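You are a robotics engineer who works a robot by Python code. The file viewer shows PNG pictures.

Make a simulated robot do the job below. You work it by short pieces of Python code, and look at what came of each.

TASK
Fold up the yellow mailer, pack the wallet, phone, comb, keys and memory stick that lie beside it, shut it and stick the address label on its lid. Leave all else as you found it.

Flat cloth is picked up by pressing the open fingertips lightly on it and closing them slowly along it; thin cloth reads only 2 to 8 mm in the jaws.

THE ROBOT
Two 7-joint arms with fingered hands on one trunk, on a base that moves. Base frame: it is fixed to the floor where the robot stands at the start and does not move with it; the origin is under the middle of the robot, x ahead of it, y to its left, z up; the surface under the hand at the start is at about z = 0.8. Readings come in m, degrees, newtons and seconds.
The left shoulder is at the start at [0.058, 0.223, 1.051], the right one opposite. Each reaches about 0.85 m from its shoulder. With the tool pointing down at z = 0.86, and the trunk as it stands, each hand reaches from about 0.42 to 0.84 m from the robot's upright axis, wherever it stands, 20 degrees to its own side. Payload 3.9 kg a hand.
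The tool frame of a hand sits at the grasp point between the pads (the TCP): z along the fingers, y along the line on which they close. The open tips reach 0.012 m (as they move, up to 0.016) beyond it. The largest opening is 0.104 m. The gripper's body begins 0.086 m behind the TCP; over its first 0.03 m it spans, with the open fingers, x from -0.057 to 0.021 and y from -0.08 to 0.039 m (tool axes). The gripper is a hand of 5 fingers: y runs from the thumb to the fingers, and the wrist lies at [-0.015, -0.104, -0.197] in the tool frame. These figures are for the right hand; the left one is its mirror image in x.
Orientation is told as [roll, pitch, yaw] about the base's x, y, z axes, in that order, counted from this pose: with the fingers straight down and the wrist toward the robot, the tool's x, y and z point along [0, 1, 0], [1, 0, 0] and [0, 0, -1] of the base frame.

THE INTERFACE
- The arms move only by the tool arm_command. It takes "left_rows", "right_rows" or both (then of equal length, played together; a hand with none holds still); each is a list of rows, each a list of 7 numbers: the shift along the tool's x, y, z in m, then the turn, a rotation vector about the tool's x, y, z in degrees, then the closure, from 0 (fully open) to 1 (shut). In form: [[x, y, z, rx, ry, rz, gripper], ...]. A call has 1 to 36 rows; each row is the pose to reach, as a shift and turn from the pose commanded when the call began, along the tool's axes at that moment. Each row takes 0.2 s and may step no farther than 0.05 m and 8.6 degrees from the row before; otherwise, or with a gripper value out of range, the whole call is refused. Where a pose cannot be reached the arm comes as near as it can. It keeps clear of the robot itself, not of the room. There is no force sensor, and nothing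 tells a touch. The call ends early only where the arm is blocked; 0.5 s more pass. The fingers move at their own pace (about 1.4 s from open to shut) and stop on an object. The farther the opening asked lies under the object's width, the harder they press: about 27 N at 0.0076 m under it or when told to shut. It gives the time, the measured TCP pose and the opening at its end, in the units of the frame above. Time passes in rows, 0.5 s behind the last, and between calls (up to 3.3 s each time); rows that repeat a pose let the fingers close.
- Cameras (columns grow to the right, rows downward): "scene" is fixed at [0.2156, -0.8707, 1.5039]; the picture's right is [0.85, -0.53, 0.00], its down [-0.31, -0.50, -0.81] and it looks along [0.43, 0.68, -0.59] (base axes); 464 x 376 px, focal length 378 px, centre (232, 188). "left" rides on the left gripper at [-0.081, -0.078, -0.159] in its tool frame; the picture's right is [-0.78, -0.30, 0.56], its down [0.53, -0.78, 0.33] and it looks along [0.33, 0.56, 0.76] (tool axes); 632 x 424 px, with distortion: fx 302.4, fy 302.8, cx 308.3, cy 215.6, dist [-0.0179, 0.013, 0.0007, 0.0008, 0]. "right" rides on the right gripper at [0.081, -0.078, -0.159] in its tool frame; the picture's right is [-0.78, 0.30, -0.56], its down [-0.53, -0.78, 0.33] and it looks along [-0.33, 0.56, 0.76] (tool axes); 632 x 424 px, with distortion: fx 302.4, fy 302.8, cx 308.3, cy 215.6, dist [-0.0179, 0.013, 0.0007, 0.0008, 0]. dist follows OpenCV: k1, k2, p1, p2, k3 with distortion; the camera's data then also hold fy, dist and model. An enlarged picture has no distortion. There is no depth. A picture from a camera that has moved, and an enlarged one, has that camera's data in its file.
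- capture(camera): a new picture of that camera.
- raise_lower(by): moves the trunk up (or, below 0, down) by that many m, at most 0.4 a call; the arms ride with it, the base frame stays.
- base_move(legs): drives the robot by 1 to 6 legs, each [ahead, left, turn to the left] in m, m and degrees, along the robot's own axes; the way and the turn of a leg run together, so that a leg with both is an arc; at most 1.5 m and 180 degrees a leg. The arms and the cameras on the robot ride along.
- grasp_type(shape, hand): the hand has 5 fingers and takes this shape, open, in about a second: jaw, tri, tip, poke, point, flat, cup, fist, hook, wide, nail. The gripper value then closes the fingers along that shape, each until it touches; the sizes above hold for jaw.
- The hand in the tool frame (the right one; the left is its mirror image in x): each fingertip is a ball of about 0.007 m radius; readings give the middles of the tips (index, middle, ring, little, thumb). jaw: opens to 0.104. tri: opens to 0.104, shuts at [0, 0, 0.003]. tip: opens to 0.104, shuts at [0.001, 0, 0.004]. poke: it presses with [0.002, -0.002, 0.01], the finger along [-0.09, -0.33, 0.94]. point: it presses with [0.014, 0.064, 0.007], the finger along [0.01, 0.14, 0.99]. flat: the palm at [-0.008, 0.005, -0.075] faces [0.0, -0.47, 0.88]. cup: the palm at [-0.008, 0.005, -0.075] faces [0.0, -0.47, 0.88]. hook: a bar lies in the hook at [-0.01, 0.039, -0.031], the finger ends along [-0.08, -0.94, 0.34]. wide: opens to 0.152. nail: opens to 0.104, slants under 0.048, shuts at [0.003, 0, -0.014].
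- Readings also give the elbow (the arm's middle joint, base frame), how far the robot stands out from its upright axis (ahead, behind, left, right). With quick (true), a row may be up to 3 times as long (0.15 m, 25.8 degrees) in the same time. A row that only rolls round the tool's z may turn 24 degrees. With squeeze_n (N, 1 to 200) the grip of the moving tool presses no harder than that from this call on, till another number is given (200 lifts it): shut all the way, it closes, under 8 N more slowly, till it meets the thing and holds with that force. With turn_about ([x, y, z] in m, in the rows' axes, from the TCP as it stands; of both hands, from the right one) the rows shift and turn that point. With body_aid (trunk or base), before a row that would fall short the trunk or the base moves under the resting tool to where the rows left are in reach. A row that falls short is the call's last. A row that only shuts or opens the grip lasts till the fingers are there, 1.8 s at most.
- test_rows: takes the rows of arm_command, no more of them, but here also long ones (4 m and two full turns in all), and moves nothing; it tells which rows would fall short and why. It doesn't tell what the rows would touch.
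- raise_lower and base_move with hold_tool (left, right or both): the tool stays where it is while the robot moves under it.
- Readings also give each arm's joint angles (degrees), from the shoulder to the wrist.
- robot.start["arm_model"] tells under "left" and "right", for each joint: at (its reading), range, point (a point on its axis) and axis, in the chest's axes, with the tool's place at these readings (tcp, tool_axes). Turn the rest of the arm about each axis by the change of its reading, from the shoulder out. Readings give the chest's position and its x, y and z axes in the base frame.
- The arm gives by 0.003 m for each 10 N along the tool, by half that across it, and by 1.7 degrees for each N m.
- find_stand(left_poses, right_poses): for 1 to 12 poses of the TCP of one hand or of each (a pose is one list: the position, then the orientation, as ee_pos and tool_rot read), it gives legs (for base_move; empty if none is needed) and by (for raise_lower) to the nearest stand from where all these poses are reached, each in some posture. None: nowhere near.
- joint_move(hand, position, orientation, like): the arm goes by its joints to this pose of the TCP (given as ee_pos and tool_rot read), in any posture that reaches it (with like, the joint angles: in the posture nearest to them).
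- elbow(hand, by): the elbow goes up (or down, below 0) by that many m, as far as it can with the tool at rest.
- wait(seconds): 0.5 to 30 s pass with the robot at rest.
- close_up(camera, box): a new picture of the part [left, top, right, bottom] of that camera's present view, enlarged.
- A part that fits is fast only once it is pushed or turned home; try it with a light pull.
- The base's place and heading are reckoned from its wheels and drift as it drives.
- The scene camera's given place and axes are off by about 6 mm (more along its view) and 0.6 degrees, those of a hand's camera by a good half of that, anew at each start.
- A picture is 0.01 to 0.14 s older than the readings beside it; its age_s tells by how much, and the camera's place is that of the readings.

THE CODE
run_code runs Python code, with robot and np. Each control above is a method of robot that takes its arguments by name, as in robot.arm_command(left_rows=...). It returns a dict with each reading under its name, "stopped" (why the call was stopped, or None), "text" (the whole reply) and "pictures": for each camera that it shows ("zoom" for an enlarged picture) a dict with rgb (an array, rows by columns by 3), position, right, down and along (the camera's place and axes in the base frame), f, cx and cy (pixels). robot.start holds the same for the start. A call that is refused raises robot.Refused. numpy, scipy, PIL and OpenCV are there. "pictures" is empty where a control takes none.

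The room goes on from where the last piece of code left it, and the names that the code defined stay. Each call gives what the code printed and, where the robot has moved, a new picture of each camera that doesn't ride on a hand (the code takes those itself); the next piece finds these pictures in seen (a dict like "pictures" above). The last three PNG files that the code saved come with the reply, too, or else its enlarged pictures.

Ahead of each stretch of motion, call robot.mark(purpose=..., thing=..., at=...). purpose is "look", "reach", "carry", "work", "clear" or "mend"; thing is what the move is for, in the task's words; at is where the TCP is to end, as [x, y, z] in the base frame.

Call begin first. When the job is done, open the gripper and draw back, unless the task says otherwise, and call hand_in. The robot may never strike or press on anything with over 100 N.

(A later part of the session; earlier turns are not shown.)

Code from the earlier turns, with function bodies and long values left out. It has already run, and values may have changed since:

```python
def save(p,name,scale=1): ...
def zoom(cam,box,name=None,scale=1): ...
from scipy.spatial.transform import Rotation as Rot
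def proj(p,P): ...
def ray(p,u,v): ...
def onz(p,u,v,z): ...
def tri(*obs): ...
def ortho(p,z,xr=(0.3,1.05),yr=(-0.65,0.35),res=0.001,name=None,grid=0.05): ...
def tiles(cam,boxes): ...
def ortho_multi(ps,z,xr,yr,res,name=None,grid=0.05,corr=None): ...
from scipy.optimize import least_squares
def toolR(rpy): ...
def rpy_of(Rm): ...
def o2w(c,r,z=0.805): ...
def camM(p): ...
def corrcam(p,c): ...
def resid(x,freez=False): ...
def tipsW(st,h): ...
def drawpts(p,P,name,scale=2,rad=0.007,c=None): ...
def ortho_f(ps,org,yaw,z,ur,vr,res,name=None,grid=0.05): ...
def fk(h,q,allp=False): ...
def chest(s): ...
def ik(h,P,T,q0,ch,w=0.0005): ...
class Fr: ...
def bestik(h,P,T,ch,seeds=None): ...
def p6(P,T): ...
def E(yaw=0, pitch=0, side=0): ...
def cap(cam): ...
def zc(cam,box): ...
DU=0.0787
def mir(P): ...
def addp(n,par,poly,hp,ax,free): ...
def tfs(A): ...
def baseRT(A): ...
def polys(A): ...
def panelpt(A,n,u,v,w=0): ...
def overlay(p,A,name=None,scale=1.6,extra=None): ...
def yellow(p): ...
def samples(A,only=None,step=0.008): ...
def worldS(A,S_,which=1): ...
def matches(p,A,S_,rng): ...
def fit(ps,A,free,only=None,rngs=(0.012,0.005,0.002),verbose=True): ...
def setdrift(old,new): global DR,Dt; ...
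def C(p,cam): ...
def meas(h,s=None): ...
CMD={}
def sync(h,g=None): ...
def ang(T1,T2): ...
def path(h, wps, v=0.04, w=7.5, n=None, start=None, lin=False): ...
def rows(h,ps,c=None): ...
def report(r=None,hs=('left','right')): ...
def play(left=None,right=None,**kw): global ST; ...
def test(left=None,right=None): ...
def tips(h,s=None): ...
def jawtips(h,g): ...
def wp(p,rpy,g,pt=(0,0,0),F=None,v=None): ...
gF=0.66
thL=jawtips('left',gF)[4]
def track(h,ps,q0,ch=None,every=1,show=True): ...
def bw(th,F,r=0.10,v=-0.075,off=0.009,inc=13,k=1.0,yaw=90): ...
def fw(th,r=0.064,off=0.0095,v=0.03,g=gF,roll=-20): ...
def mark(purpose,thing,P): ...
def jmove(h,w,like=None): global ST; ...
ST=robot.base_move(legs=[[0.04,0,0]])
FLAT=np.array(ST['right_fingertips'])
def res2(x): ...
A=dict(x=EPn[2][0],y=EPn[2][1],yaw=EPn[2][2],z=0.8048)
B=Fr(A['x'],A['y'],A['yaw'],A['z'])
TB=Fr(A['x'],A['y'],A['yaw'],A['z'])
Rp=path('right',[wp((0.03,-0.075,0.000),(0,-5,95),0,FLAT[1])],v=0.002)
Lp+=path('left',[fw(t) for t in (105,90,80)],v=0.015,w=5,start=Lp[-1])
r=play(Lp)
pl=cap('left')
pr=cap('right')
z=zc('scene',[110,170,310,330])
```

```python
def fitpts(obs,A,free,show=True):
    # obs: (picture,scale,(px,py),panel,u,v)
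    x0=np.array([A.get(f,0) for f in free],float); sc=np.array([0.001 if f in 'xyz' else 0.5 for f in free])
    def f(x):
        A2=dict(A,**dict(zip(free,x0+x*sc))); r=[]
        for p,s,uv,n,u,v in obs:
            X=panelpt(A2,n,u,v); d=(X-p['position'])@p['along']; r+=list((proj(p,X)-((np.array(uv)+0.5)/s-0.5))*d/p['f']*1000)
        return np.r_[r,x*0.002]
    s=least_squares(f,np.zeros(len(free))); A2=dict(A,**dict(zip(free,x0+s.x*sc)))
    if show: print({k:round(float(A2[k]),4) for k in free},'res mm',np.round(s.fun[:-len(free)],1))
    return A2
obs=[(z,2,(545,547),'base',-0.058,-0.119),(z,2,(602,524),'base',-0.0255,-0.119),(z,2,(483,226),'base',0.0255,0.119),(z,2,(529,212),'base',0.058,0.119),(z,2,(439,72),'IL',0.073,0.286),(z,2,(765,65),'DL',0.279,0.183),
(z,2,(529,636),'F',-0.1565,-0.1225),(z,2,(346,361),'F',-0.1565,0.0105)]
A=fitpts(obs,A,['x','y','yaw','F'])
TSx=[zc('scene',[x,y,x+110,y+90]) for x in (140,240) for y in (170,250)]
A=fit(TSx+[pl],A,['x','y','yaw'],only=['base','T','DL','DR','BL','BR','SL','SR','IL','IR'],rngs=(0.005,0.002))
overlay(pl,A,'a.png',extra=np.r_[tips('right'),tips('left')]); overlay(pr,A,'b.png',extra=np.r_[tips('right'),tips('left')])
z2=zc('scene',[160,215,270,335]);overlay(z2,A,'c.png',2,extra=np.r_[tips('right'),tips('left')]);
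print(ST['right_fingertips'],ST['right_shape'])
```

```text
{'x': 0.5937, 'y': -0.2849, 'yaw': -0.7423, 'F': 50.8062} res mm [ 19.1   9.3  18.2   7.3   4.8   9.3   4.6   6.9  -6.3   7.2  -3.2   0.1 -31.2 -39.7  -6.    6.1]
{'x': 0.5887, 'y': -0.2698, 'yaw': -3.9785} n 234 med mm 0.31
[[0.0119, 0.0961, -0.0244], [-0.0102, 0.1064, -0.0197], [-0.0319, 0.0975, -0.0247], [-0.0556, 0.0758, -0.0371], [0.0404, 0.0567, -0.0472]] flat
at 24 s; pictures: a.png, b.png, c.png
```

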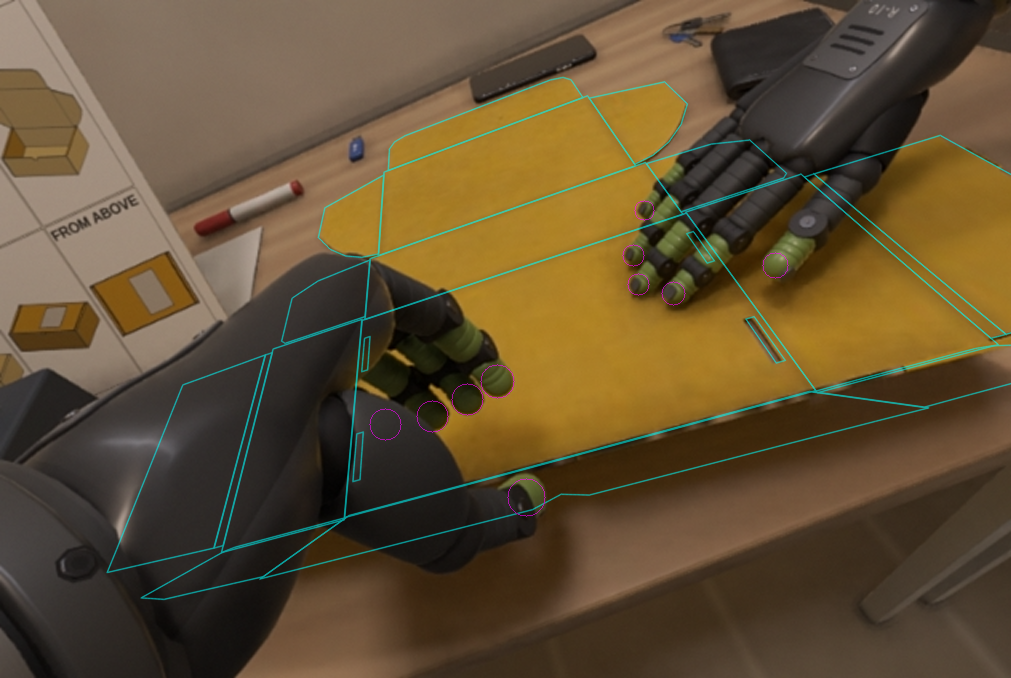

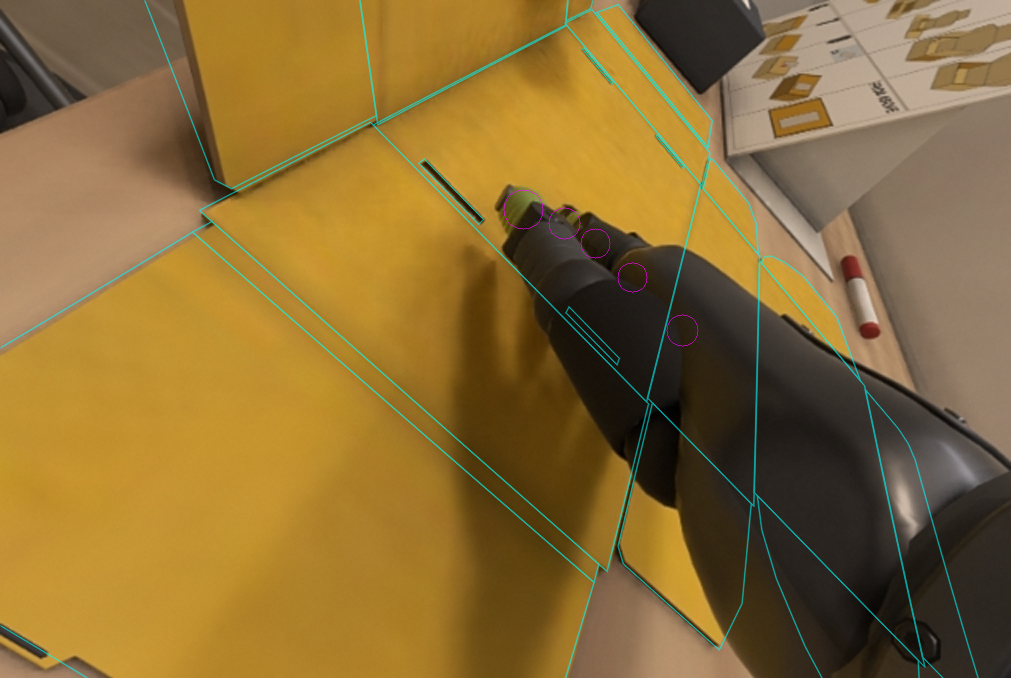

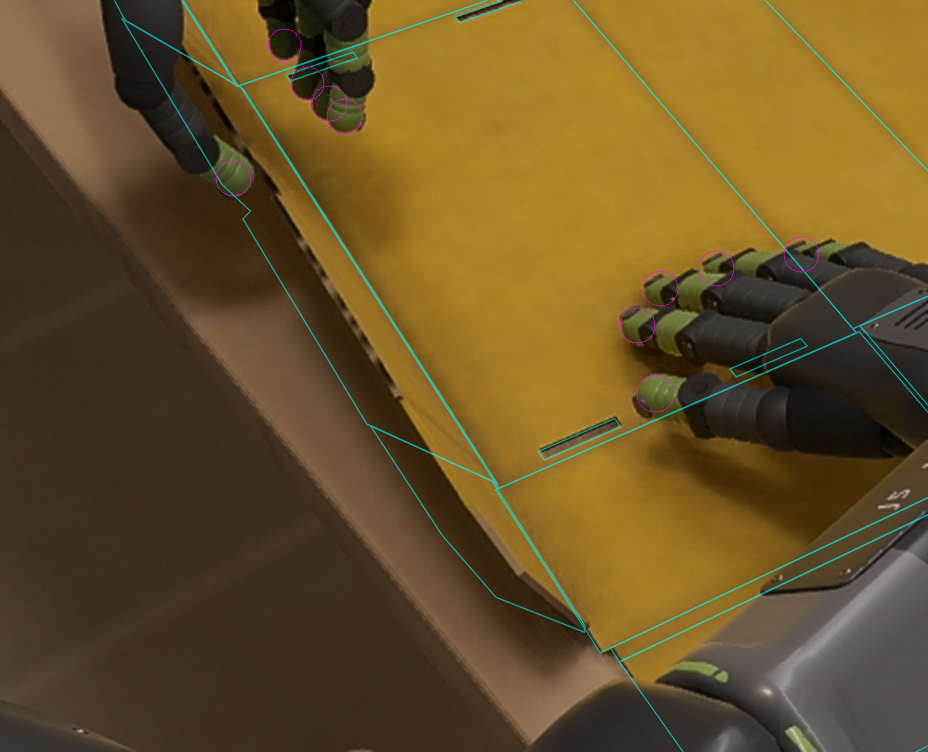

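```python
A=fitpts([(z2,2,(402,398),'F',-0.1565,-0.1225),(z2,2,(277,195),'F',-0.1565,-0.0105),(z2,2,(522,571),'FR',-0.1385,-0.197),(pr,1.6,(183,0),'FR',-0.115,-0.197)][:3],A,['F'])
def setB(): 
    global B; B=Fr(A['x'],A['y'],A['yaw'],A['z'])
A['z']=0.8036; setB(); report(); print(B.b(tips('right'))); print(B.b(tips('left')))
Rp=path('right',[wp((0.024,-0.062,0.016),(0,-5,102),0,FLAT[1]),wp((0.04,-0.005,0.016),(0,-5,100),0,FLAT[1]),wp((0.042,0.0,0.005),(0,-5,100),0,FLAT[1],v=0.008),wp((0.042,0.0,-0.005),(0,-5,100),0,FLAT[1],v=0.004)],v=0.02)
Lp=path('left',[fw(t) for t in (62,75,90,105,123)],v=0.012,w=5)
test(Lp,Rp)
```

```text
{'F': 62.196} res mm [-0.8 -1.6 -1.6 -1.6  0.1  0.4]
left box [-0.0989  0.0172  0.0679] rpy [-19.9  -9.9   7.7] err mm [-0.4  0.2 -0.5] deg 0.2 gap 0.0352 q [ 41.  35. -68. 125.   9. -74.  83.]
right box [ 0.0322 -0.1756 -0.0248] rpy [ -0.1  -6.1 102. ] err mm [0.5 1.4 3.6] deg 1.3 gap 0.0002 q [  45.   23.  -29.   55. -102.   87.   93.]
[[ 0.0013 -0.0871  0.0097]
 [ 0.0207 -0.0721  0.0061]
 [ 0.0438 -0.0767  0.0102]
 [ 0.0717 -0.0942  0.0202]
 [-0.018  -0.1338  0.0281]]
[[-0.074   0.0137  0.0707]
 [-0.0742  0.029   0.0653]
 [-0.0761  0.0462  0.063 ]
 [-0.0775  0.0659  0.0686]
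 [-0.122   0.0121  0.0607]]
10 rows: every row is in reach
left fingertips at the last pose, as now bent (base frame): [[0.587, -0.245, 0.851], [0.586, -0.229, 0.845], [0.587, -0.212, 0.843], [0.592, -0.193, 0.848], [0.539, -0.236, 0.862]]
right fingertips at the last pose, as now bent (base frame): [[0.61, -0.285, 0.801], [0.63, -0.272, 0.797], [0.653, -0.279, 0.801], [0.678, -0.299, 0.812], [0.586, -0.328, 0.821]]
at 24 s; pictures: scene
```

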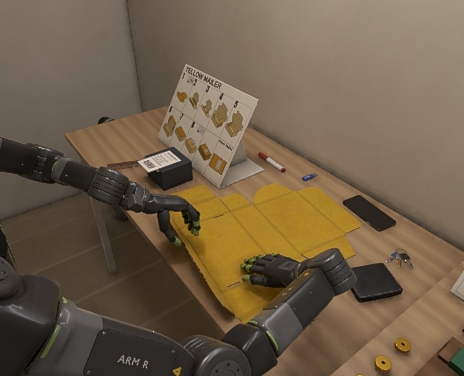

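```python
mark('mend','hold the mailer base',Rp[-1][0])
r=play(right=Rp); print(B.b(tips('right')))
fw2=lambda t:fw(t,r=0.062,v=0.022)
Lp=path('left',[fw2(t) for t in (62,75,90,105,123)],v=0.012,w=5)
mark('work','mailer front wall',Lp[-1][0])
r=play(Lp); print(B.b(tips('left')))
pl=cap('left'); z=zc('scene',[150,190,300,330]); 
A=fit([pl,z],A,['x','y','yaw'],only=['base','T','DL','DR','BL','BR','SL','SR','IL','IR'],rngs=(0.008,0.004,0.002))
A['F']=123
overlay(pl,A,'a.png',extra=np.r_[tips('right'),tips('left')]); overlay(z,A,'c.png',2,extra=np.r_[tips('right'),tips('left')]);
```

```text
["right joints allow a turn about the tool's z of: [70.0, -20.0]"]
t 26.3
left box [-0.0991  0.0172  0.068 ] rpy [-19.9  -9.8   7.6] err mm [-0.5  0.3 -0.4] deg 0.2 gap 0.036 q [ 41.  35. -67. 125.   9. -74.  83.]
right box [ 0.0506 -0.1024 -0.0317] rpy [-0.3 -6.3 99.9] err mm [0.8 1.2 2.9] deg 1.3 gap 0.096 q [  50.   14.  -32.   46. -104.   81.   96.]
[[ 0.0225 -0.012   0.0048]
 [ 0.0419  0.0048  0.0032]
 [ 0.0671 -0.0027  0.0037]
 [ 0.093  -0.0227  0.0138]
 [ 0.0018 -0.0589  0.0212]]
["left joints allow a turn about the tool's z of: [120.0, -120.0]"]
t 28.8
left box [-0.0278  0.0245  0.0528] rpy [-20.1  14.4  -0. ] err mm [-0.4  1.6  0.6] deg 0.2 gap 0.0363 q [ 59.  28. -68.  94.  54. -69.  61.]
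right box [ 0.0516 -0.0996 -0.0292] rpy [ -0.7  -6.9 100. ] err mm [1.8 4.  5.4] deg 2.0 gap 0.0001 q [  50.   14.  -32.   46. -104.   81.   95.]
[[-0.0045  0.0177  0.0454]
 [-0.005   0.0329  0.0396]
 [-0.0056  0.0502  0.0373]
 [-0.0022  0.0699  0.0418]
 [-0.0532  0.0241  0.0564]]
{'x': 0.5914, 'y': -0.2686, 'yaw': -4.2102} n 126 med mm 0.46
at 29 s; pictures: scene, a.png, c.png
```

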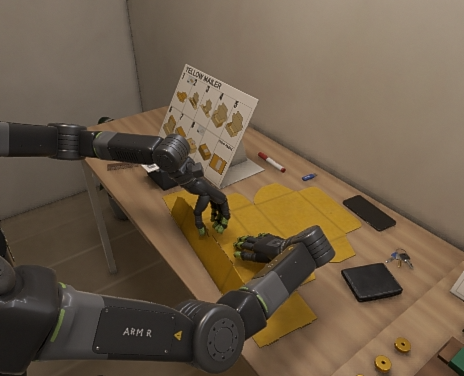

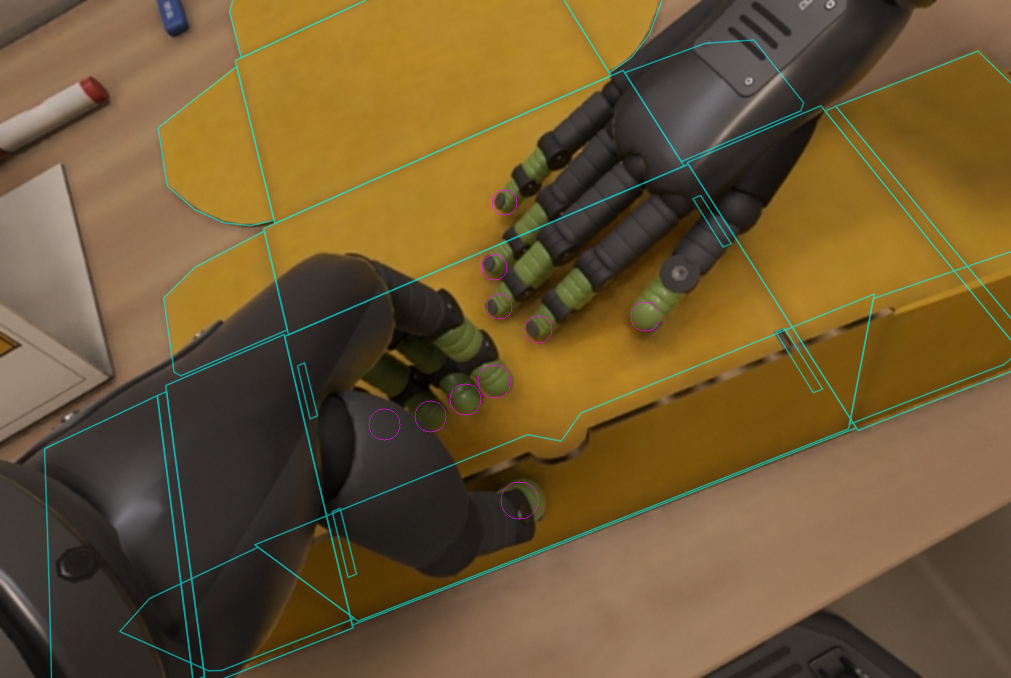

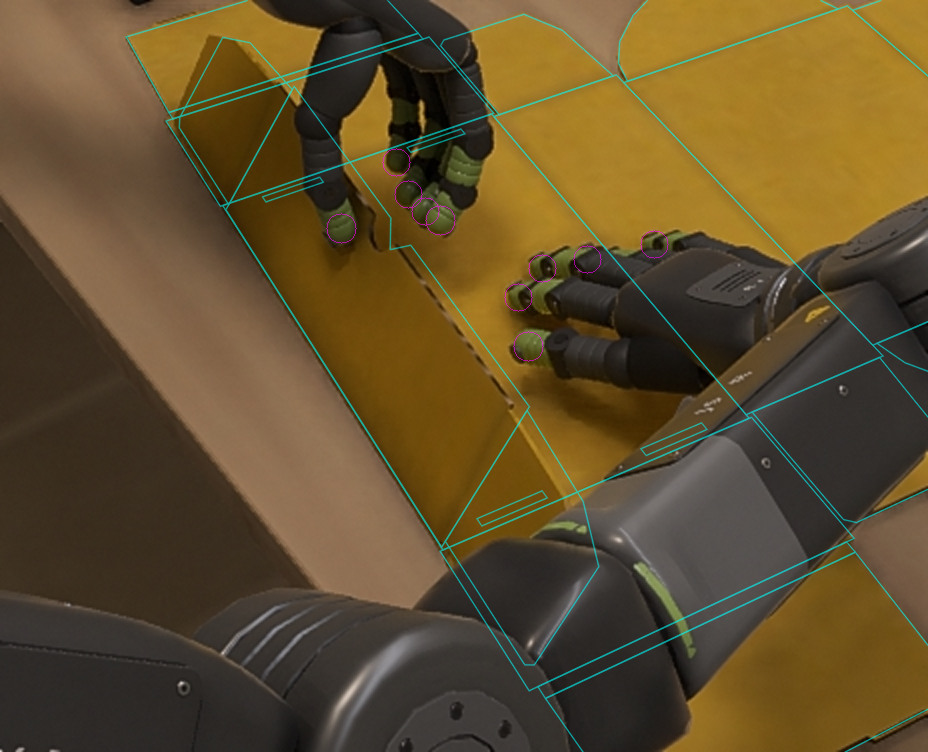

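```python
A=fitpts([(z,2,(513,409),'F',-0.1565,-0.1225),(z,2,(398,250),'F',-0.1565,-0.0105),(pl,1.6,(589,430),'F',-0.1565,-0.0105),(pl,1.6,(529,453),'F',-0.1565,0.0105),(z,2,(210,37),'FL',-0.1385,0.197)],A,['F']); setB()
Fmax=A['F']+6
Lp=path('left',[fw2(128)],v=0.004,w=3); Lp+=path('left',[fw2(t) for t in (110,95,75)],v=0.015,w=6,start=Lp[-1])
r=play(Lp); print(B.b(tips('left')))
pl=cap('left'); z=zc('scene',[150,190,300,330]); 
A=fit([pl,z],A,['x','y','yaw'],only=['base','T','DL','DR','BL','BR','SL','SR','IL','IR'],rngs=(0.004,0.002))
A['F']=88
overlay(pl,A,'a.png',extra=np.r_[tips('right'),tips('left')]); overlay(z,A,'c.png',2,extra=np.r_[tips('right'),tips('left')]);
```

```text
{'F': 116.8467} res mm [ 0.4 -1.5 -0.9 -3.2 -0.1 -0.1  1.6 -0.4  1.1 -1.1]
["left joints allow a turn about the tool's z of: [340.0, -70.0]"]
t 31.1
left box [-0.0825  0.0241  0.065 ] rpy [-20.4 -13.    0.1] err mm [-3.1  1.2  0.5] deg 0.6 gap 0.0359 q [ 44.  39. -70. 121.  13. -60.  78.]
right box [ 0.0495 -0.1004 -0.0289] rpy [ -0.5  -7.  100. ] err mm [1.9 4.4 5.7] deg 2.1 gap 0.0959 q [  50.   14.  -32.   46. -104.   81.   96.]
[[-0.0585  0.0174  0.0692]
 [-0.0563  0.0325  0.0637]
 [-0.0558  0.0498  0.0613]
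 [-0.0548  0.0695  0.0668]
 [-0.1067  0.0225  0.0572]]
{'x': 0.5943, 'y': -0.2679, 'yaw': -4.5081} n 145 med mm 0.52
at 31 s; pictures: scene, a.png, c.png
```

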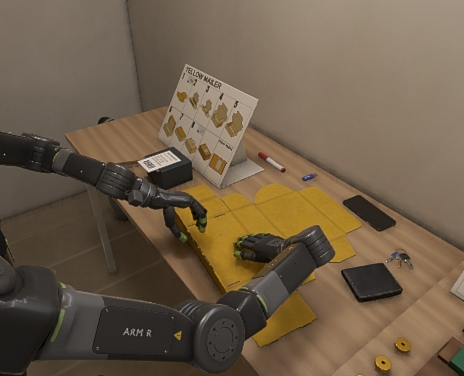

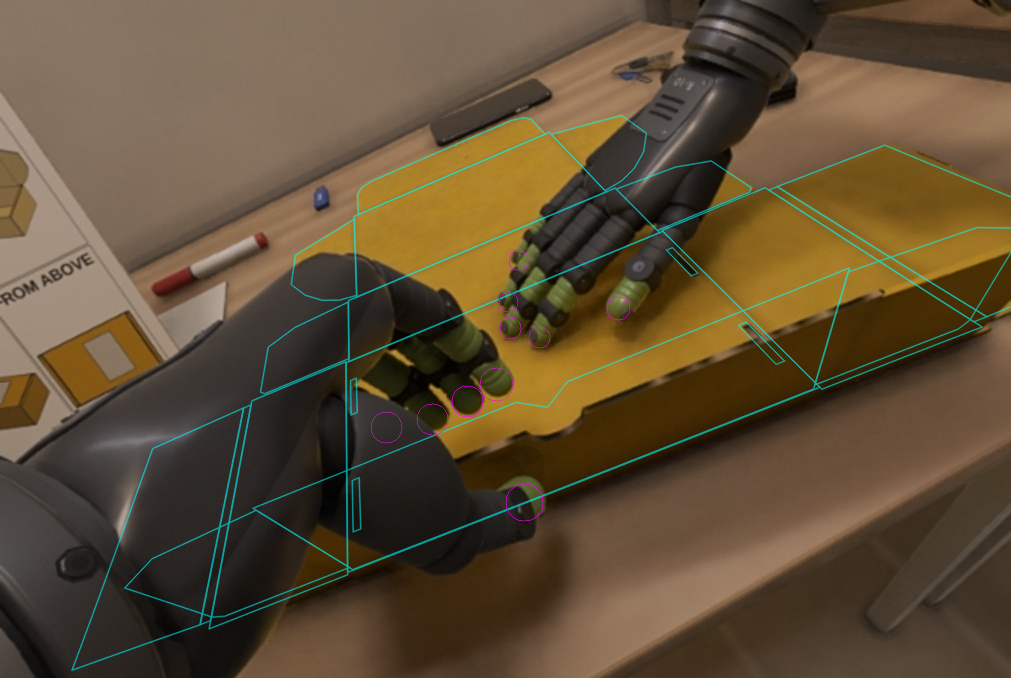

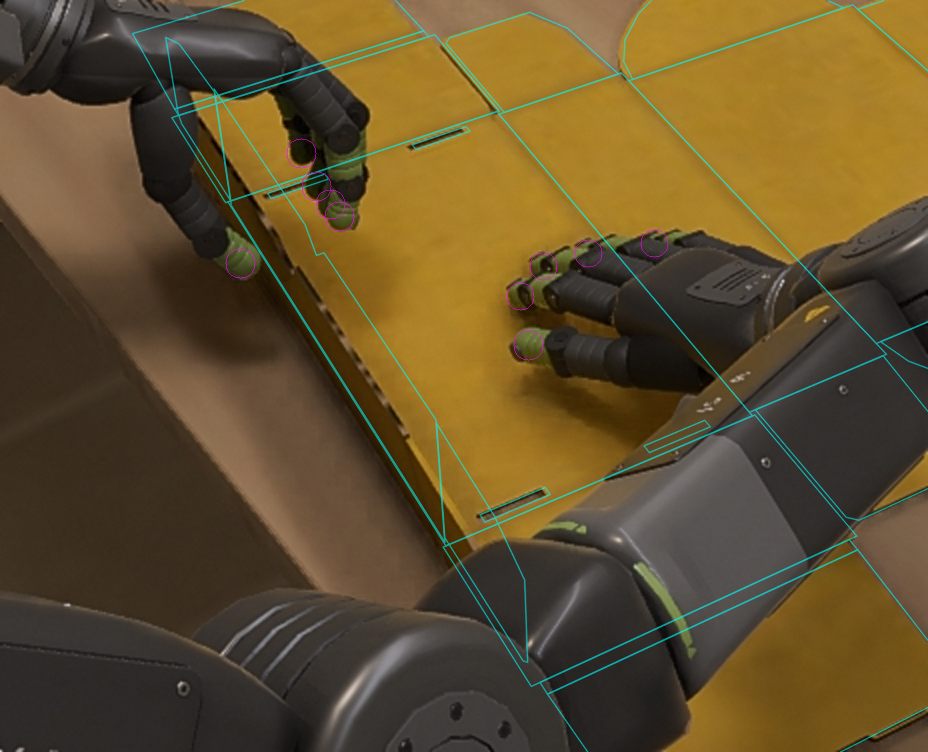

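```python
A=fitpts([(z,2,(410,437),'F',-0.1565,-0.1225),(z,2,(296,268),'F',-0.1565,-0.0105),(pl,1.6,(583,409),'F',-0.1565,-0.0105),(pl,1.6,(526,432),'F',-0.1565,0.0105),(pl,1.6,(893,285),'F',-0.1565,-0.1225)],A,['F']); setB()
print(B.b(tips('left')))
```

```text
{'F': 77.5937} res mm [-2.1 -1.  -0.6 -1.3 -0.8  0.8  0.3  0.3 -5.   2.5]
[[-0.0613  0.0161  0.0692]
 [-0.0592  0.0312  0.0637]
 [-0.0588  0.0486  0.0613]
 [-0.058   0.0683  0.0668]
 [-0.1096  0.021   0.0572]]
at 31 s; pictures: none, as the robot has not moved
```

```python
B2=Fr(*TB.w((-0.085,0,0))[:2],TB.yaw,A['z'])
t=np.radians(A['F']); pp=np.array([-DU-0.056*np.cos(t)-0.001,0.024,0.056*np.sin(t)]); rp=(-20,A['F']-90,0)
Lp=path('left',[wp(pp,rp,0.8)],v=0.008)+[wp(pp,rp,1.0)]*3
mark('reach','mailer front wall',Lp[-1][0])
r=play(Lp,squeeze_n=15); print(r['left_fingertips'])
Rp=path('right',[wp((0.045,-0.02,0.05),(0,-5,100),0,FLAT[1]),wp((0.20,-0.16,0.10),(0,-8,85),0,FLAT[0],B2),wp((0.172,-0.225,0.04),(0,-15,74),0,FLAT[0],B2)],v=0.025)
Lp=[CMD['left']]*4+path('left',[wp(pp+[0.02,0,0.025],rp,1.0,F=B2),wp(pp+[0,0,0.065],rp,1.0,F=B2)],v=0.015,w=2)
test(Lp,Rp)
```

```text
["left joints allow a turn about the tool's z of: [340.0, -70.0]"]
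t 33.6
left box [-0.0924  0.0247  0.0547] rpy [-20.  -12.5  -0.3] err mm [-0.7  0.7  0. ] deg 0.3 gap 0.0 q [ 43.  40. -70. 121.  12. -59.  78.]
right box [ 0.0473 -0.1009 -0.0288] rpy [ -0.5  -7.1 100.3] err mm [1.9 4.5 5.8] deg 2.2 gap 0.0959 q [  50.   14.  -32.   46. -104.   81.   96.]
[[-0.0059, 0.0039, 0.0035], [0.0104, 0.005, 0.0044], [0.027, 0.0049, 0.0008], [0.0429, 0.0043, -0.0119], [0.0002, -0.0074, 0.0028]]
14 rows: left hand would fall short: row 14 (row 14: joint 4 at its end (1 is at the shoulder); short by 0.014 m and 0.0 degrees; the last pose is in reach with the trunk moved by 0.05 m; with body_aid the robot looks for a place from which the rows are in reach)
left fingertips at the last pose, as now bent (base frame): [[0.393, -0.265, 0.923], [0.394, -0.249, 0.918], [0.394, -0.233, 0.915], [0.39, -0.214, 0.921], [0.381, -0.26, 0.919]]
right fingertips at the last pose, as now bent (base frame): [[0.668, -0.491, 0.844], [0.693, -0.485, 0.842], [0.712, -0.498, 0.844], [0.729, -0.527, 0.851], [0.632, -0.528, 0.855]]
at 34 s; pictures: scene
```

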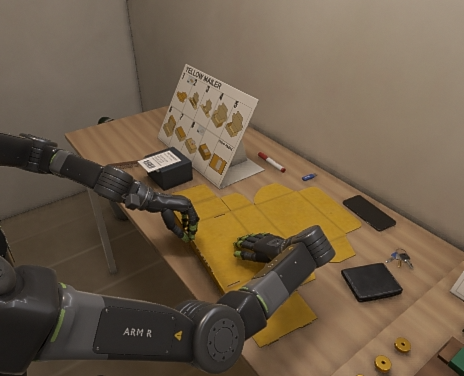

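```python
B2=Fr(*TB.w((-0.08,0,0))[:2],TB.yaw,A['z']); rp2=(-20,A['F']-90+3,0)
Rp=path('right',[wp((0.045,-0.02,0.05),(0,-5,100),0,FLAT[1]),wp((0.20,-0.16,0.10),(0,-8,85),0,FLAT[0],B2),wp((0.172,-0.225,0.04),(0,-15,72),0,FLAT[0],B2)],v=0.025)
Lp=[CMD['left']]*4+path('left',[wp(pp+[0.02,0,0.025],rp,1.0,F=B2),wp(pp+[0.003,0,0.06],rp2,1.0,F=B2)],v=0.015,w=2)
test(Lp,Rp)
```

```text
13 rows: right hand would fall short: row 8, 9 (row 8: the arm is stretched; short by 0.006 m and 0.0 degrees; another posture of the arm reaches the last pose; with body_aid the robot looks for a place from which the rows are in reach)
left fingertips at the last pose, as now bent (base frame): [[0.401, -0.264, 0.918], [0.402, -0.248, 0.912], [0.401, -0.232, 0.91], [0.398, -0.213, 0.916], [0.389, -0.259, 0.915]]
right fingertips at the last pose, as now bent (base frame): [[0.673, -0.491, 0.844], [0.698, -0.486, 0.842], [0.717, -0.5, 0.844], [0.733, -0.529, 0.851], [0.636, -0.526, 0.855]]
at 34 s; pictures: scene
```

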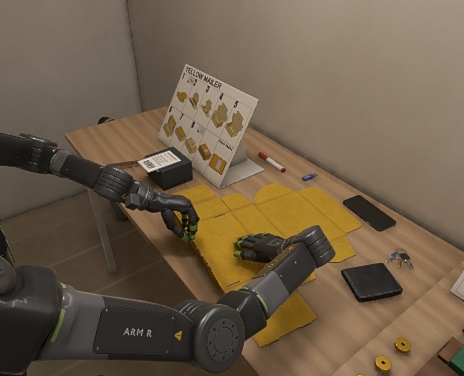

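```python
Rp=path('right',[wp((0.045,-0.02,0.05),(0,-5,100),0,FLAT[1]),wp((0.17,-0.15,0.10),(0,-8,82),0,FLAT[0],B2),wp((0.17,-0.225,0.04),(0,-15,72),0,FLAT[0],B2)],v=0.025)
Lp=[CMD['left']]*4+path('left',[wp(pp+[0.02,0,0.025],rp,1.0,F=B2),wp(pp+[0.003,0,0.06],rp2,1.0,F=B2)],v=0.015,w=2)
mark('carry','yellow mailer',Lp[-1][0])
r=play(Lp,Rp)
pl=cap('left'); pr=cap('right'); z=zc('scene',[130,170,370,365])
A2=dict(A,x=B2.o[0],y=B2.o[1],yaw=B2.yaw,z=A['z']+0.045,pitch=9,B=5,Lid=4)
overlay(pl,A2,'a.png'); overlay(pr,A2,'b.png',extra=tips('right')); overlay(z,A2,'c.png',2);
```

```text
["left joints allow a turn about the tool's z of: [80.0, -20.0]", "right joints allow a turn about the tool's z of: [60.0, -10.0]"]
t 36.8
left box [-0.1971 -0.0047  0.1123] rpy [-20.1  -9.7   8.2] err mm [-0.6  1.9 -2.4] deg 0.3 gap 0.0 q [ 37.  32. -70. 144.   3. -93.  86.]
right box [ 0.0929 -0.3049 -0.0079] rpy [ -0.  -15.   80.3] err mm [ 1.3 -1.3  0.5] deg 0.1 gap 0.0959 q [ 50.  30. -19.  35. -94.  83.  87.]
at 37 s; pictures: scene, a.png, b.png, c.png
```

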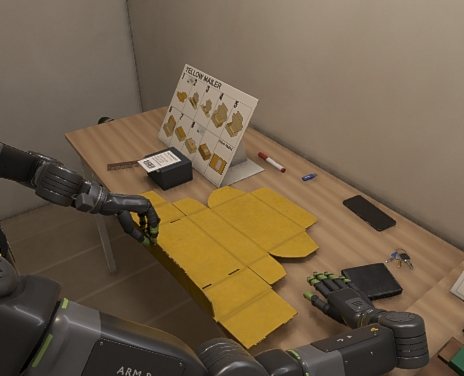

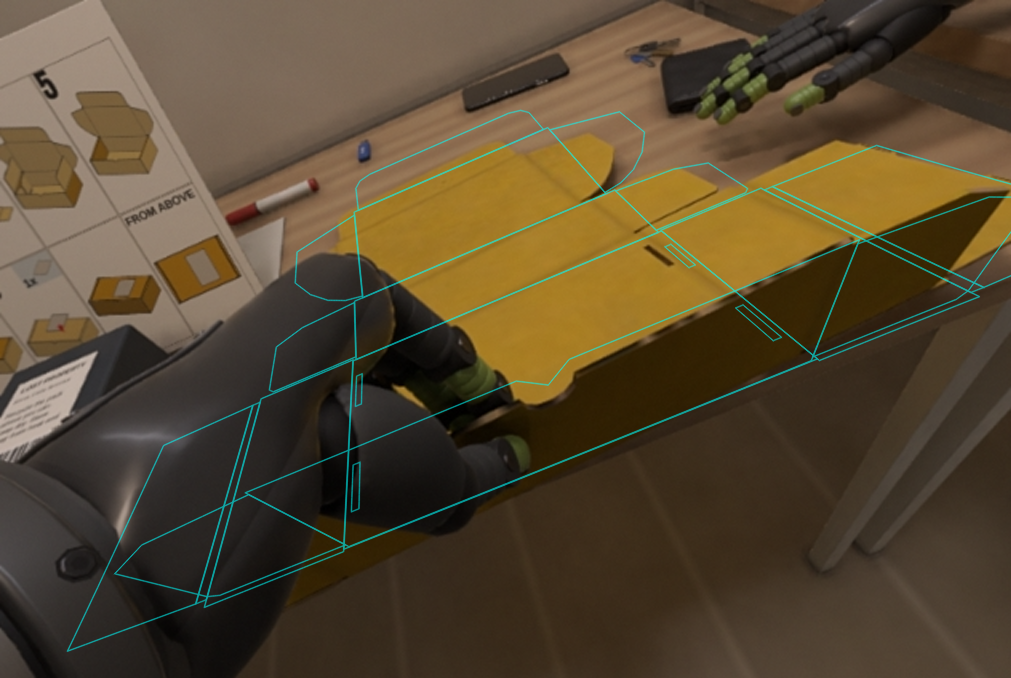

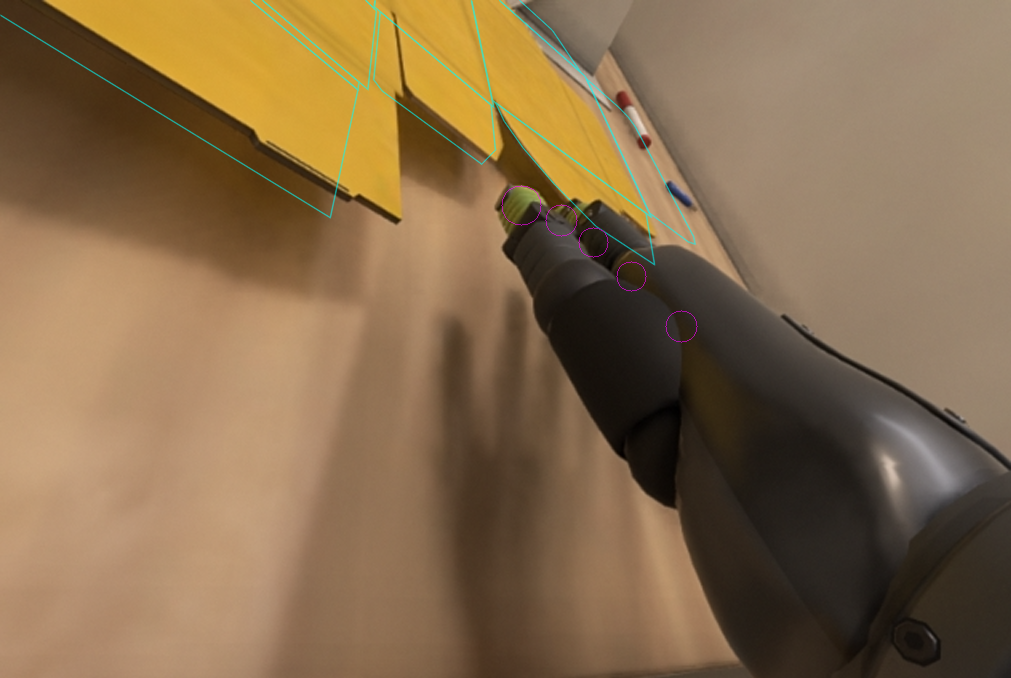

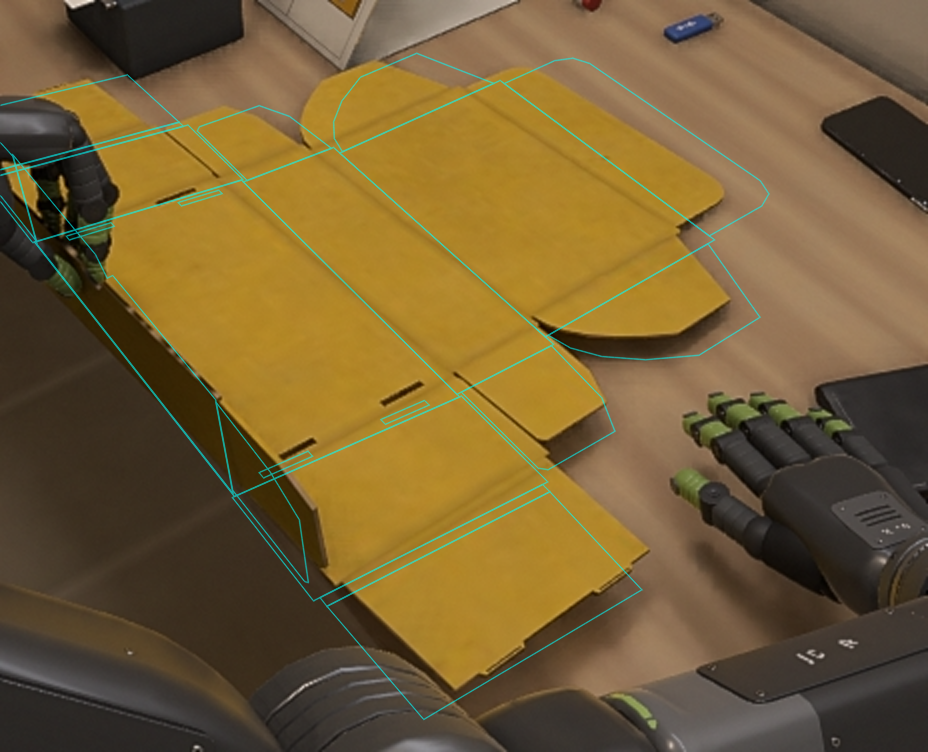

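```python
obs=[(z,2,(280,458),'base',-0.058,-0.119),(z,2,(316,440),'base',-0.0255,-0.119),(z,2,(382,403),'base',0.0255,-0.119),(z,2,(423,383),'base',0.058,-0.119),(z,2,(157,202),'base',0.0255,0.119),(z,2,(195,189),'base',0.058,0.119),
(z,2,(649,551),'IR',0.073,-0.286),(z,2,(456,689),'IR',-0.073,-0.286),(z,2,(729,299),'DR',0.279,-0.183),(z,2,(679,331),'DR',0.2235,-0.183),(z,2,(605,400),'BR',0.1385,-0.197),(z,2,(88,79),'IL',0.073,0.286),(z,2,(380,61),'DL',0.279,0.183),
(pr,1.6,(401,218),'IR',0.073,-0.286),(pr,1.6,(497,155),'BR',0.1385,-0.197),(pl,1.6,(836,140),'IR',0.073,-0.286),(pl,1.6,(717,188),'BR',0.082,-0.195),(pl,1.6,(590,134),'DR',0.279,-0.183),(pl,1.6,(612,146),'DR',0.2235,-0.183),(pl,1.6,(574,372),'F',-0.1565,-0.0105),(pl,1.6,(860,236),'F',-0.1565,-0.1225),(z,2,(221,399),'F',-0.1565,-0.1225)]
A2=fitpts(obs,A2,['x','y','z','yaw','pitch','roll','B','Lid','F','SR','SL'])
A2=fit([pl,pr,z],A2,['x','y','z','yaw','pitch','roll','B','Lid','T','SR','SL'],only=['base','T','DL','DR','BL','BR','SL','SR','IL','IR'],rngs=(0.003,0.002))
for n,u,v in [('BR',0.085,-0.197),('BR',0.1385,-0.197),('BR',0.15,-0.17),('B',0.1565,-0.12),('DR',0.194,-0.166),('DR',0.2235,-0.183),('DR',0.279,-0.183),('T',0.382,0),('SR',0.08,-0.2),('IR',0.073,-0.286),('base',-DU,0),('base',DU,0)]: print(n,u,v,B2.b(panelpt(A2,n,u,v)))
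print(B2.b(tips('right')))
overlay(pr,A2,'b.png',extra=tips('right')); overlay(z,A2,'c.png',2,extra=tips('right'));
```

```text
{'x': 0.4854, 'y': -0.2702, 'z': 0.8501, 'yaw': 8.5372, 'pitch': 9.3258, 'roll': 0.0107, 'B': 4.0063, 'Lid': -1.8766, 'F': 71.8863, 'SR': -0.3374, 'SL': -0.5227} res mm [-5.4  2.1 -0.  -1.1  0.8  0.   0.4 -0.6  0.3  0.2  1.1 -0.5  1.4 -0.5  0.6 -0.2  2.2  0.5  0.6  0.7  2.4  0.1  0.9  0.  -3.8 -0.8 -0.1  0.   1.2  0.4 -0.8
  0.8  1.   0.8 -1.1 -0.1  1.9  0.7  0.9  0.1 -1.3 -0.4 -2.1 -1.5]
{'x': 0.4837, 'y': -0.2714, 'z': 0.8487, 'yaw': 8.6895, 'pitch': 7.8551, 'roll': 0.1102, 'B': 0.5796, 'Lid': 1.5972, 'T': -0.6036, 'SR': 0.2145, 'SL': 0.0963} n 306 med mm 0.57
BR 0.085 -0.197 [ 0.097  -0.183   0.0331]
BR 0.1385 -0.197 [ 0.1499 -0.1784  0.0264]
BR 0.15 -0.17 [ 0.1589 -0.1505  0.0249]
B 0.1565 -0.12 [ 0.161  -0.1001  0.0242]
DR 0.194 -0.166 [ 0.2021 -0.1427  0.0204]
DR 0.2235 -0.183 [ 0.2328 -0.1572  0.0175]
DR 0.279 -0.183 [ 0.2879 -0.1524  0.012 ]
T 0.382 0 [0.3742 0.0388 0.0014]
SR 0.08 -0.2 [ 0.0923 -0.1864  0.034 ]
IR 0.073 -0.286 [ 0.0929 -0.2726  0.0351]
base -0.0787 0 [-0.0815 -0.0007  0.0558]
base 0.0787 0 [0.0738 0.0128 0.0343]
[[ 0.17   -0.2268  0.0402]
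 [ 0.1949 -0.2235  0.0376]
 [ 0.213  -0.2391  0.0407]
 [ 0.2274 -0.2693  0.0476]
 [ 0.1296 -0.2597  0.0524]]
at 37 s; pictures: b.png, c.png
```

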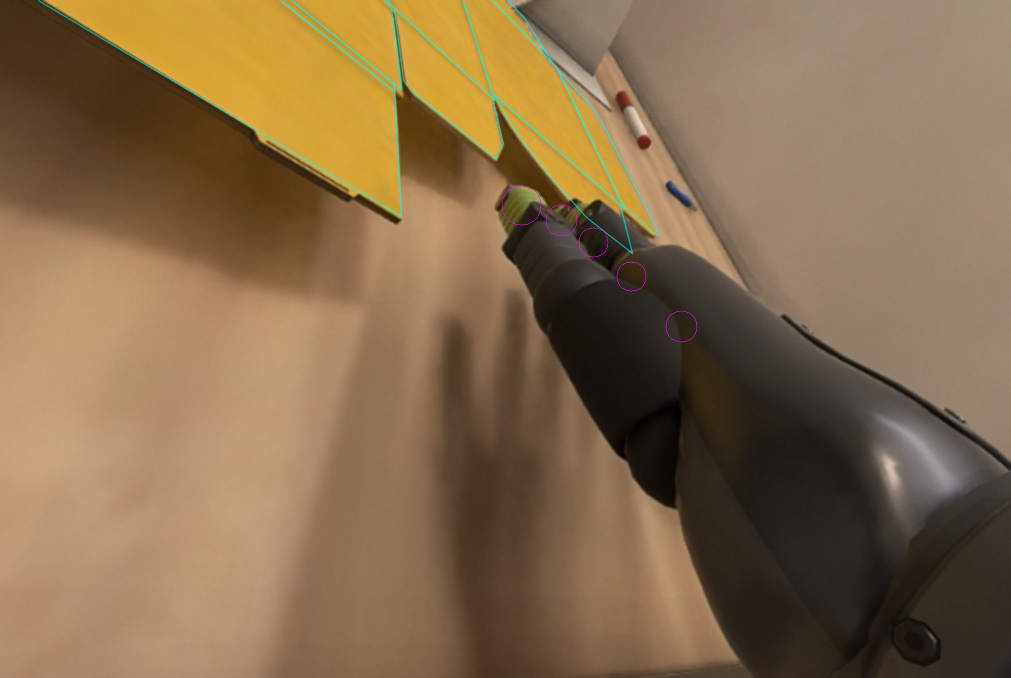

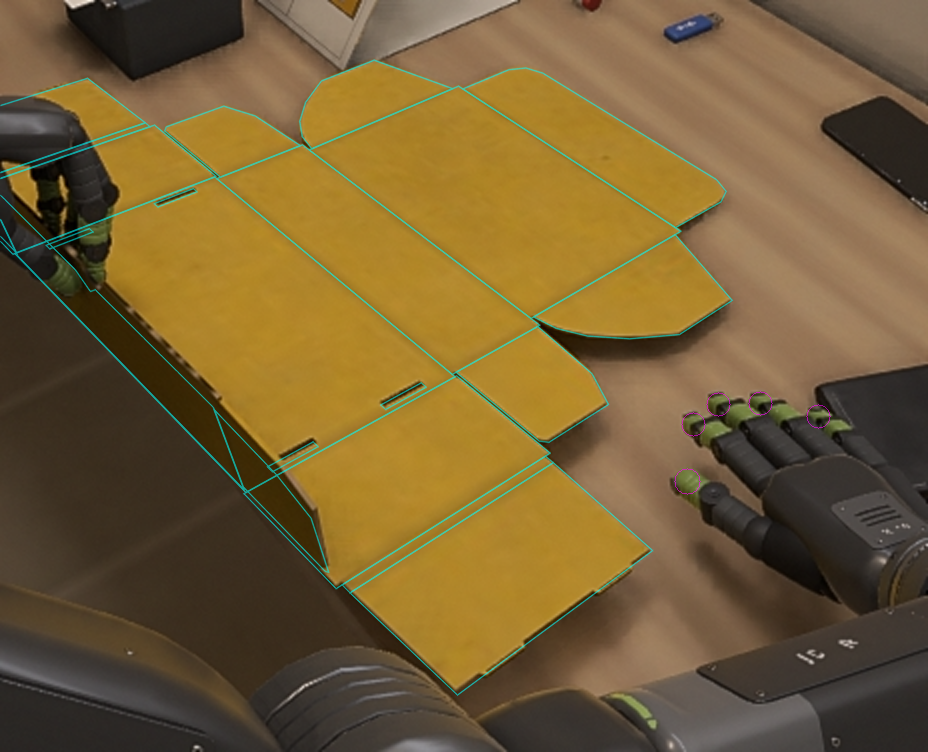

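```python
P,T,g=CMD['left']; dR=Rot.from_euler('z',TB.yaw-A2['yaw'],degrees=True).as_matrix()
Lw=(P,dR@T,g); Pm=meas('left')[0]
c=Pm+dR@(np.array([A2['x'],A2['y'],A2['z']])-Pm); A3=dict(A2,x=c[0],y=c[1],yaw=TB.yaw)
B=Fr(c[0],c[1],TB.yaw,A['z']); print(TB.b(c))
FLAT=np.array([[0.0112,0.0965,-0.0242],[-0.0103,0.1055,-0.0205],[-0.0319,0.0975,-0.0247],[-0.0556,0.0758,-0.036],[0.0404,0.0567,-0.0472]])
Lp=path('left',[Lw],w=1.5)
Rp=path('right',[wp((0.148,-0.222,0.012),(0,-18,76),0,FLAT[0]),wp((0.150,-0.20,0.0105),(0,-18,80),0,FLAT[0],v=0.012),wp((0.156,-0.14,0.0105),(0,-18,85),0,FLAT[0],v=0.012),wp((0.168,-0.055,0.014),(0,-18,88),0,FLAT[0],v=0.015)],v=0.012)
for p in Rp[::3]+Rp[-1:]: print(np.round(B.b(p[0]+FLAT@p[1].T),3).tolist())
test(Lp,Rp)
```

```text
[-0.0859 -0.0012  0.0439]
[[0.163, -0.223, 0.027], [0.187, -0.22, 0.026], [0.205, -0.235, 0.028], [0.221, -0.265, 0.033], [0.123, -0.258, 0.039]]
[[0.148, -0.219, 0.011], [0.171, -0.214, 0.011], [0.19, -0.227, 0.012], [0.207, -0.256, 0.016], [0.109, -0.256, 0.021]]
[[0.152, -0.183, 0.01], [0.175, -0.177, 0.01], [0.195, -0.189, 0.011], [0.215, -0.216, 0.015], [0.117, -0.224, 0.02]]
[[0.155, -0.15, 0.01], [0.177, -0.143, 0.01], [0.198, -0.154, 0.011], [0.219, -0.18, 0.015], [0.121, -0.192, 0.02]]
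[[0.16, -0.113, 0.011], [0.182, -0.104, 0.01], [0.203, -0.115, 0.012], [0.225, -0.141, 0.016], [0.128, -0.155, 0.021]]
[[0.166, -0.07, 0.013], [0.188, -0.061, 0.012], [0.209, -0.071, 0.014], [0.232, -0.096, 0.018], [0.135, -0.114, 0.023]]
[[0.168, -0.055, 0.014], [0.19, -0.046, 0.013], [0.211, -0.056, 0.015], [0.234, -0.081, 0.019], [0.137, -0.099, 0.024]]
17 rows: right hand would fall short: row 15, 16, 17 (row 15: joint 4 at its end (1 is at the shoulder); short by 0.014 m and 0.0 degrees; the last pose is in reach with the trunk moved by -0.1 m; with body_aid the robot looks for a place from which the rows are in reach)
left fingertips at the last pose, as now bent (base frame): [[0.403, -0.265, 0.918], [0.403, -0.249, 0.912], [0.402, -0.232, 0.91], [0.401, -0.213, 0.916], [0.389, -0.259, 0.916]]
right fingertips at the last pose, as now bent (base frame): [[0.653, -0.323, 0.818], [0.675, -0.311, 0.816], [0.697, -0.32, 0.818], [0.72, -0.344, 0.823], [0.626, -0.368, 0.827]]
at 37 s; pictures: scene
```

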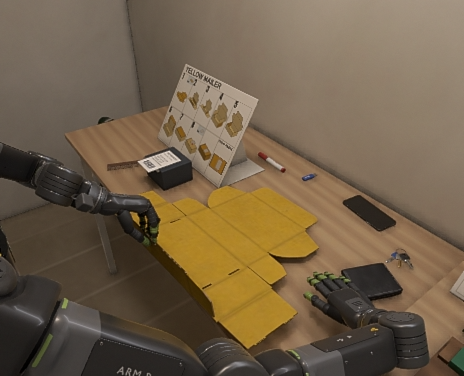

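```python
Rp=path('right',[wp((0.152,-0.222,0.012),(0,-18,76),0,FLAT[0]),wp((0.154,-0.20,0.0105),(0,-18,78),0,FLAT[0],v=0.012),wp((0.158,-0.14,0.0105),(0,-18,80),0,FLAT[0],v=0.012),wp((0.163,-0.06,0.017),(0,-18,80),0,FLAT[0],v=0.015)],v=0.012)
tr=robot.test_rows(left_rows=rows('left',Lp+[Lp[-1]]*(len(Rp)-len(Lp))),right_rows=rows('right',Rp)); print(tr['text'])
if 'every row' in tr['text']:
    mark('reach','mailer back wall',Rp[-1][0])
    r=play(Lp,Rp)
    pl=cap('left'); pr=cap('right'); z=zc('scene',[130,170,370,365])
    overlay(pl,A3,'a.png',extra=tips('right')); overlay(pr,A3,'b.png',extra=tips('right')); overlay(z,A3,'c.png',2,extra=tips('right'));
```

```text
every row is in reach
left fingertips at the last pose, as now bent (base frame): [[0.403, -0.265, 0.918], [0.403, -0.249, 0.912], [0.402, -0.232, 0.91], [0.401, -0.213, 0.916], [0.389, -0.259, 0.916]]
right fingertips at the last pose, as now bent (base frame): [[0.648, -0.329, 0.821], [0.672, -0.32, 0.819], [0.692, -0.331, 0.821], [0.712, -0.359, 0.827], [0.615, -0.369, 0.83]]
["left joints allow a turn about the tool's z of: [70.0, -30.0]", "right joints allow a turn about the tool's z of: [70.0, -20.0]"]
t 40.8
left box [-0.0844  0.0277  0.1153] rpy [-20.2  -9.6  -5. ] err mm [-1.6  2.5  0.6] deg 0.3 gap 0.0 q [ 39.  36. -69. 144.   8. -88.  83.]
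right box [ 0.1593 -0.1427 -0.035 ] rpy [  0.1 -18.1  80. ] err mm [-0.1  2.3  0.8] deg 0.1 gap 0.0 q [ 46.  17. -21.  43. -98.  77.  92.]
at 41 s; pictures: scene, a.png, b.png, c.png
```

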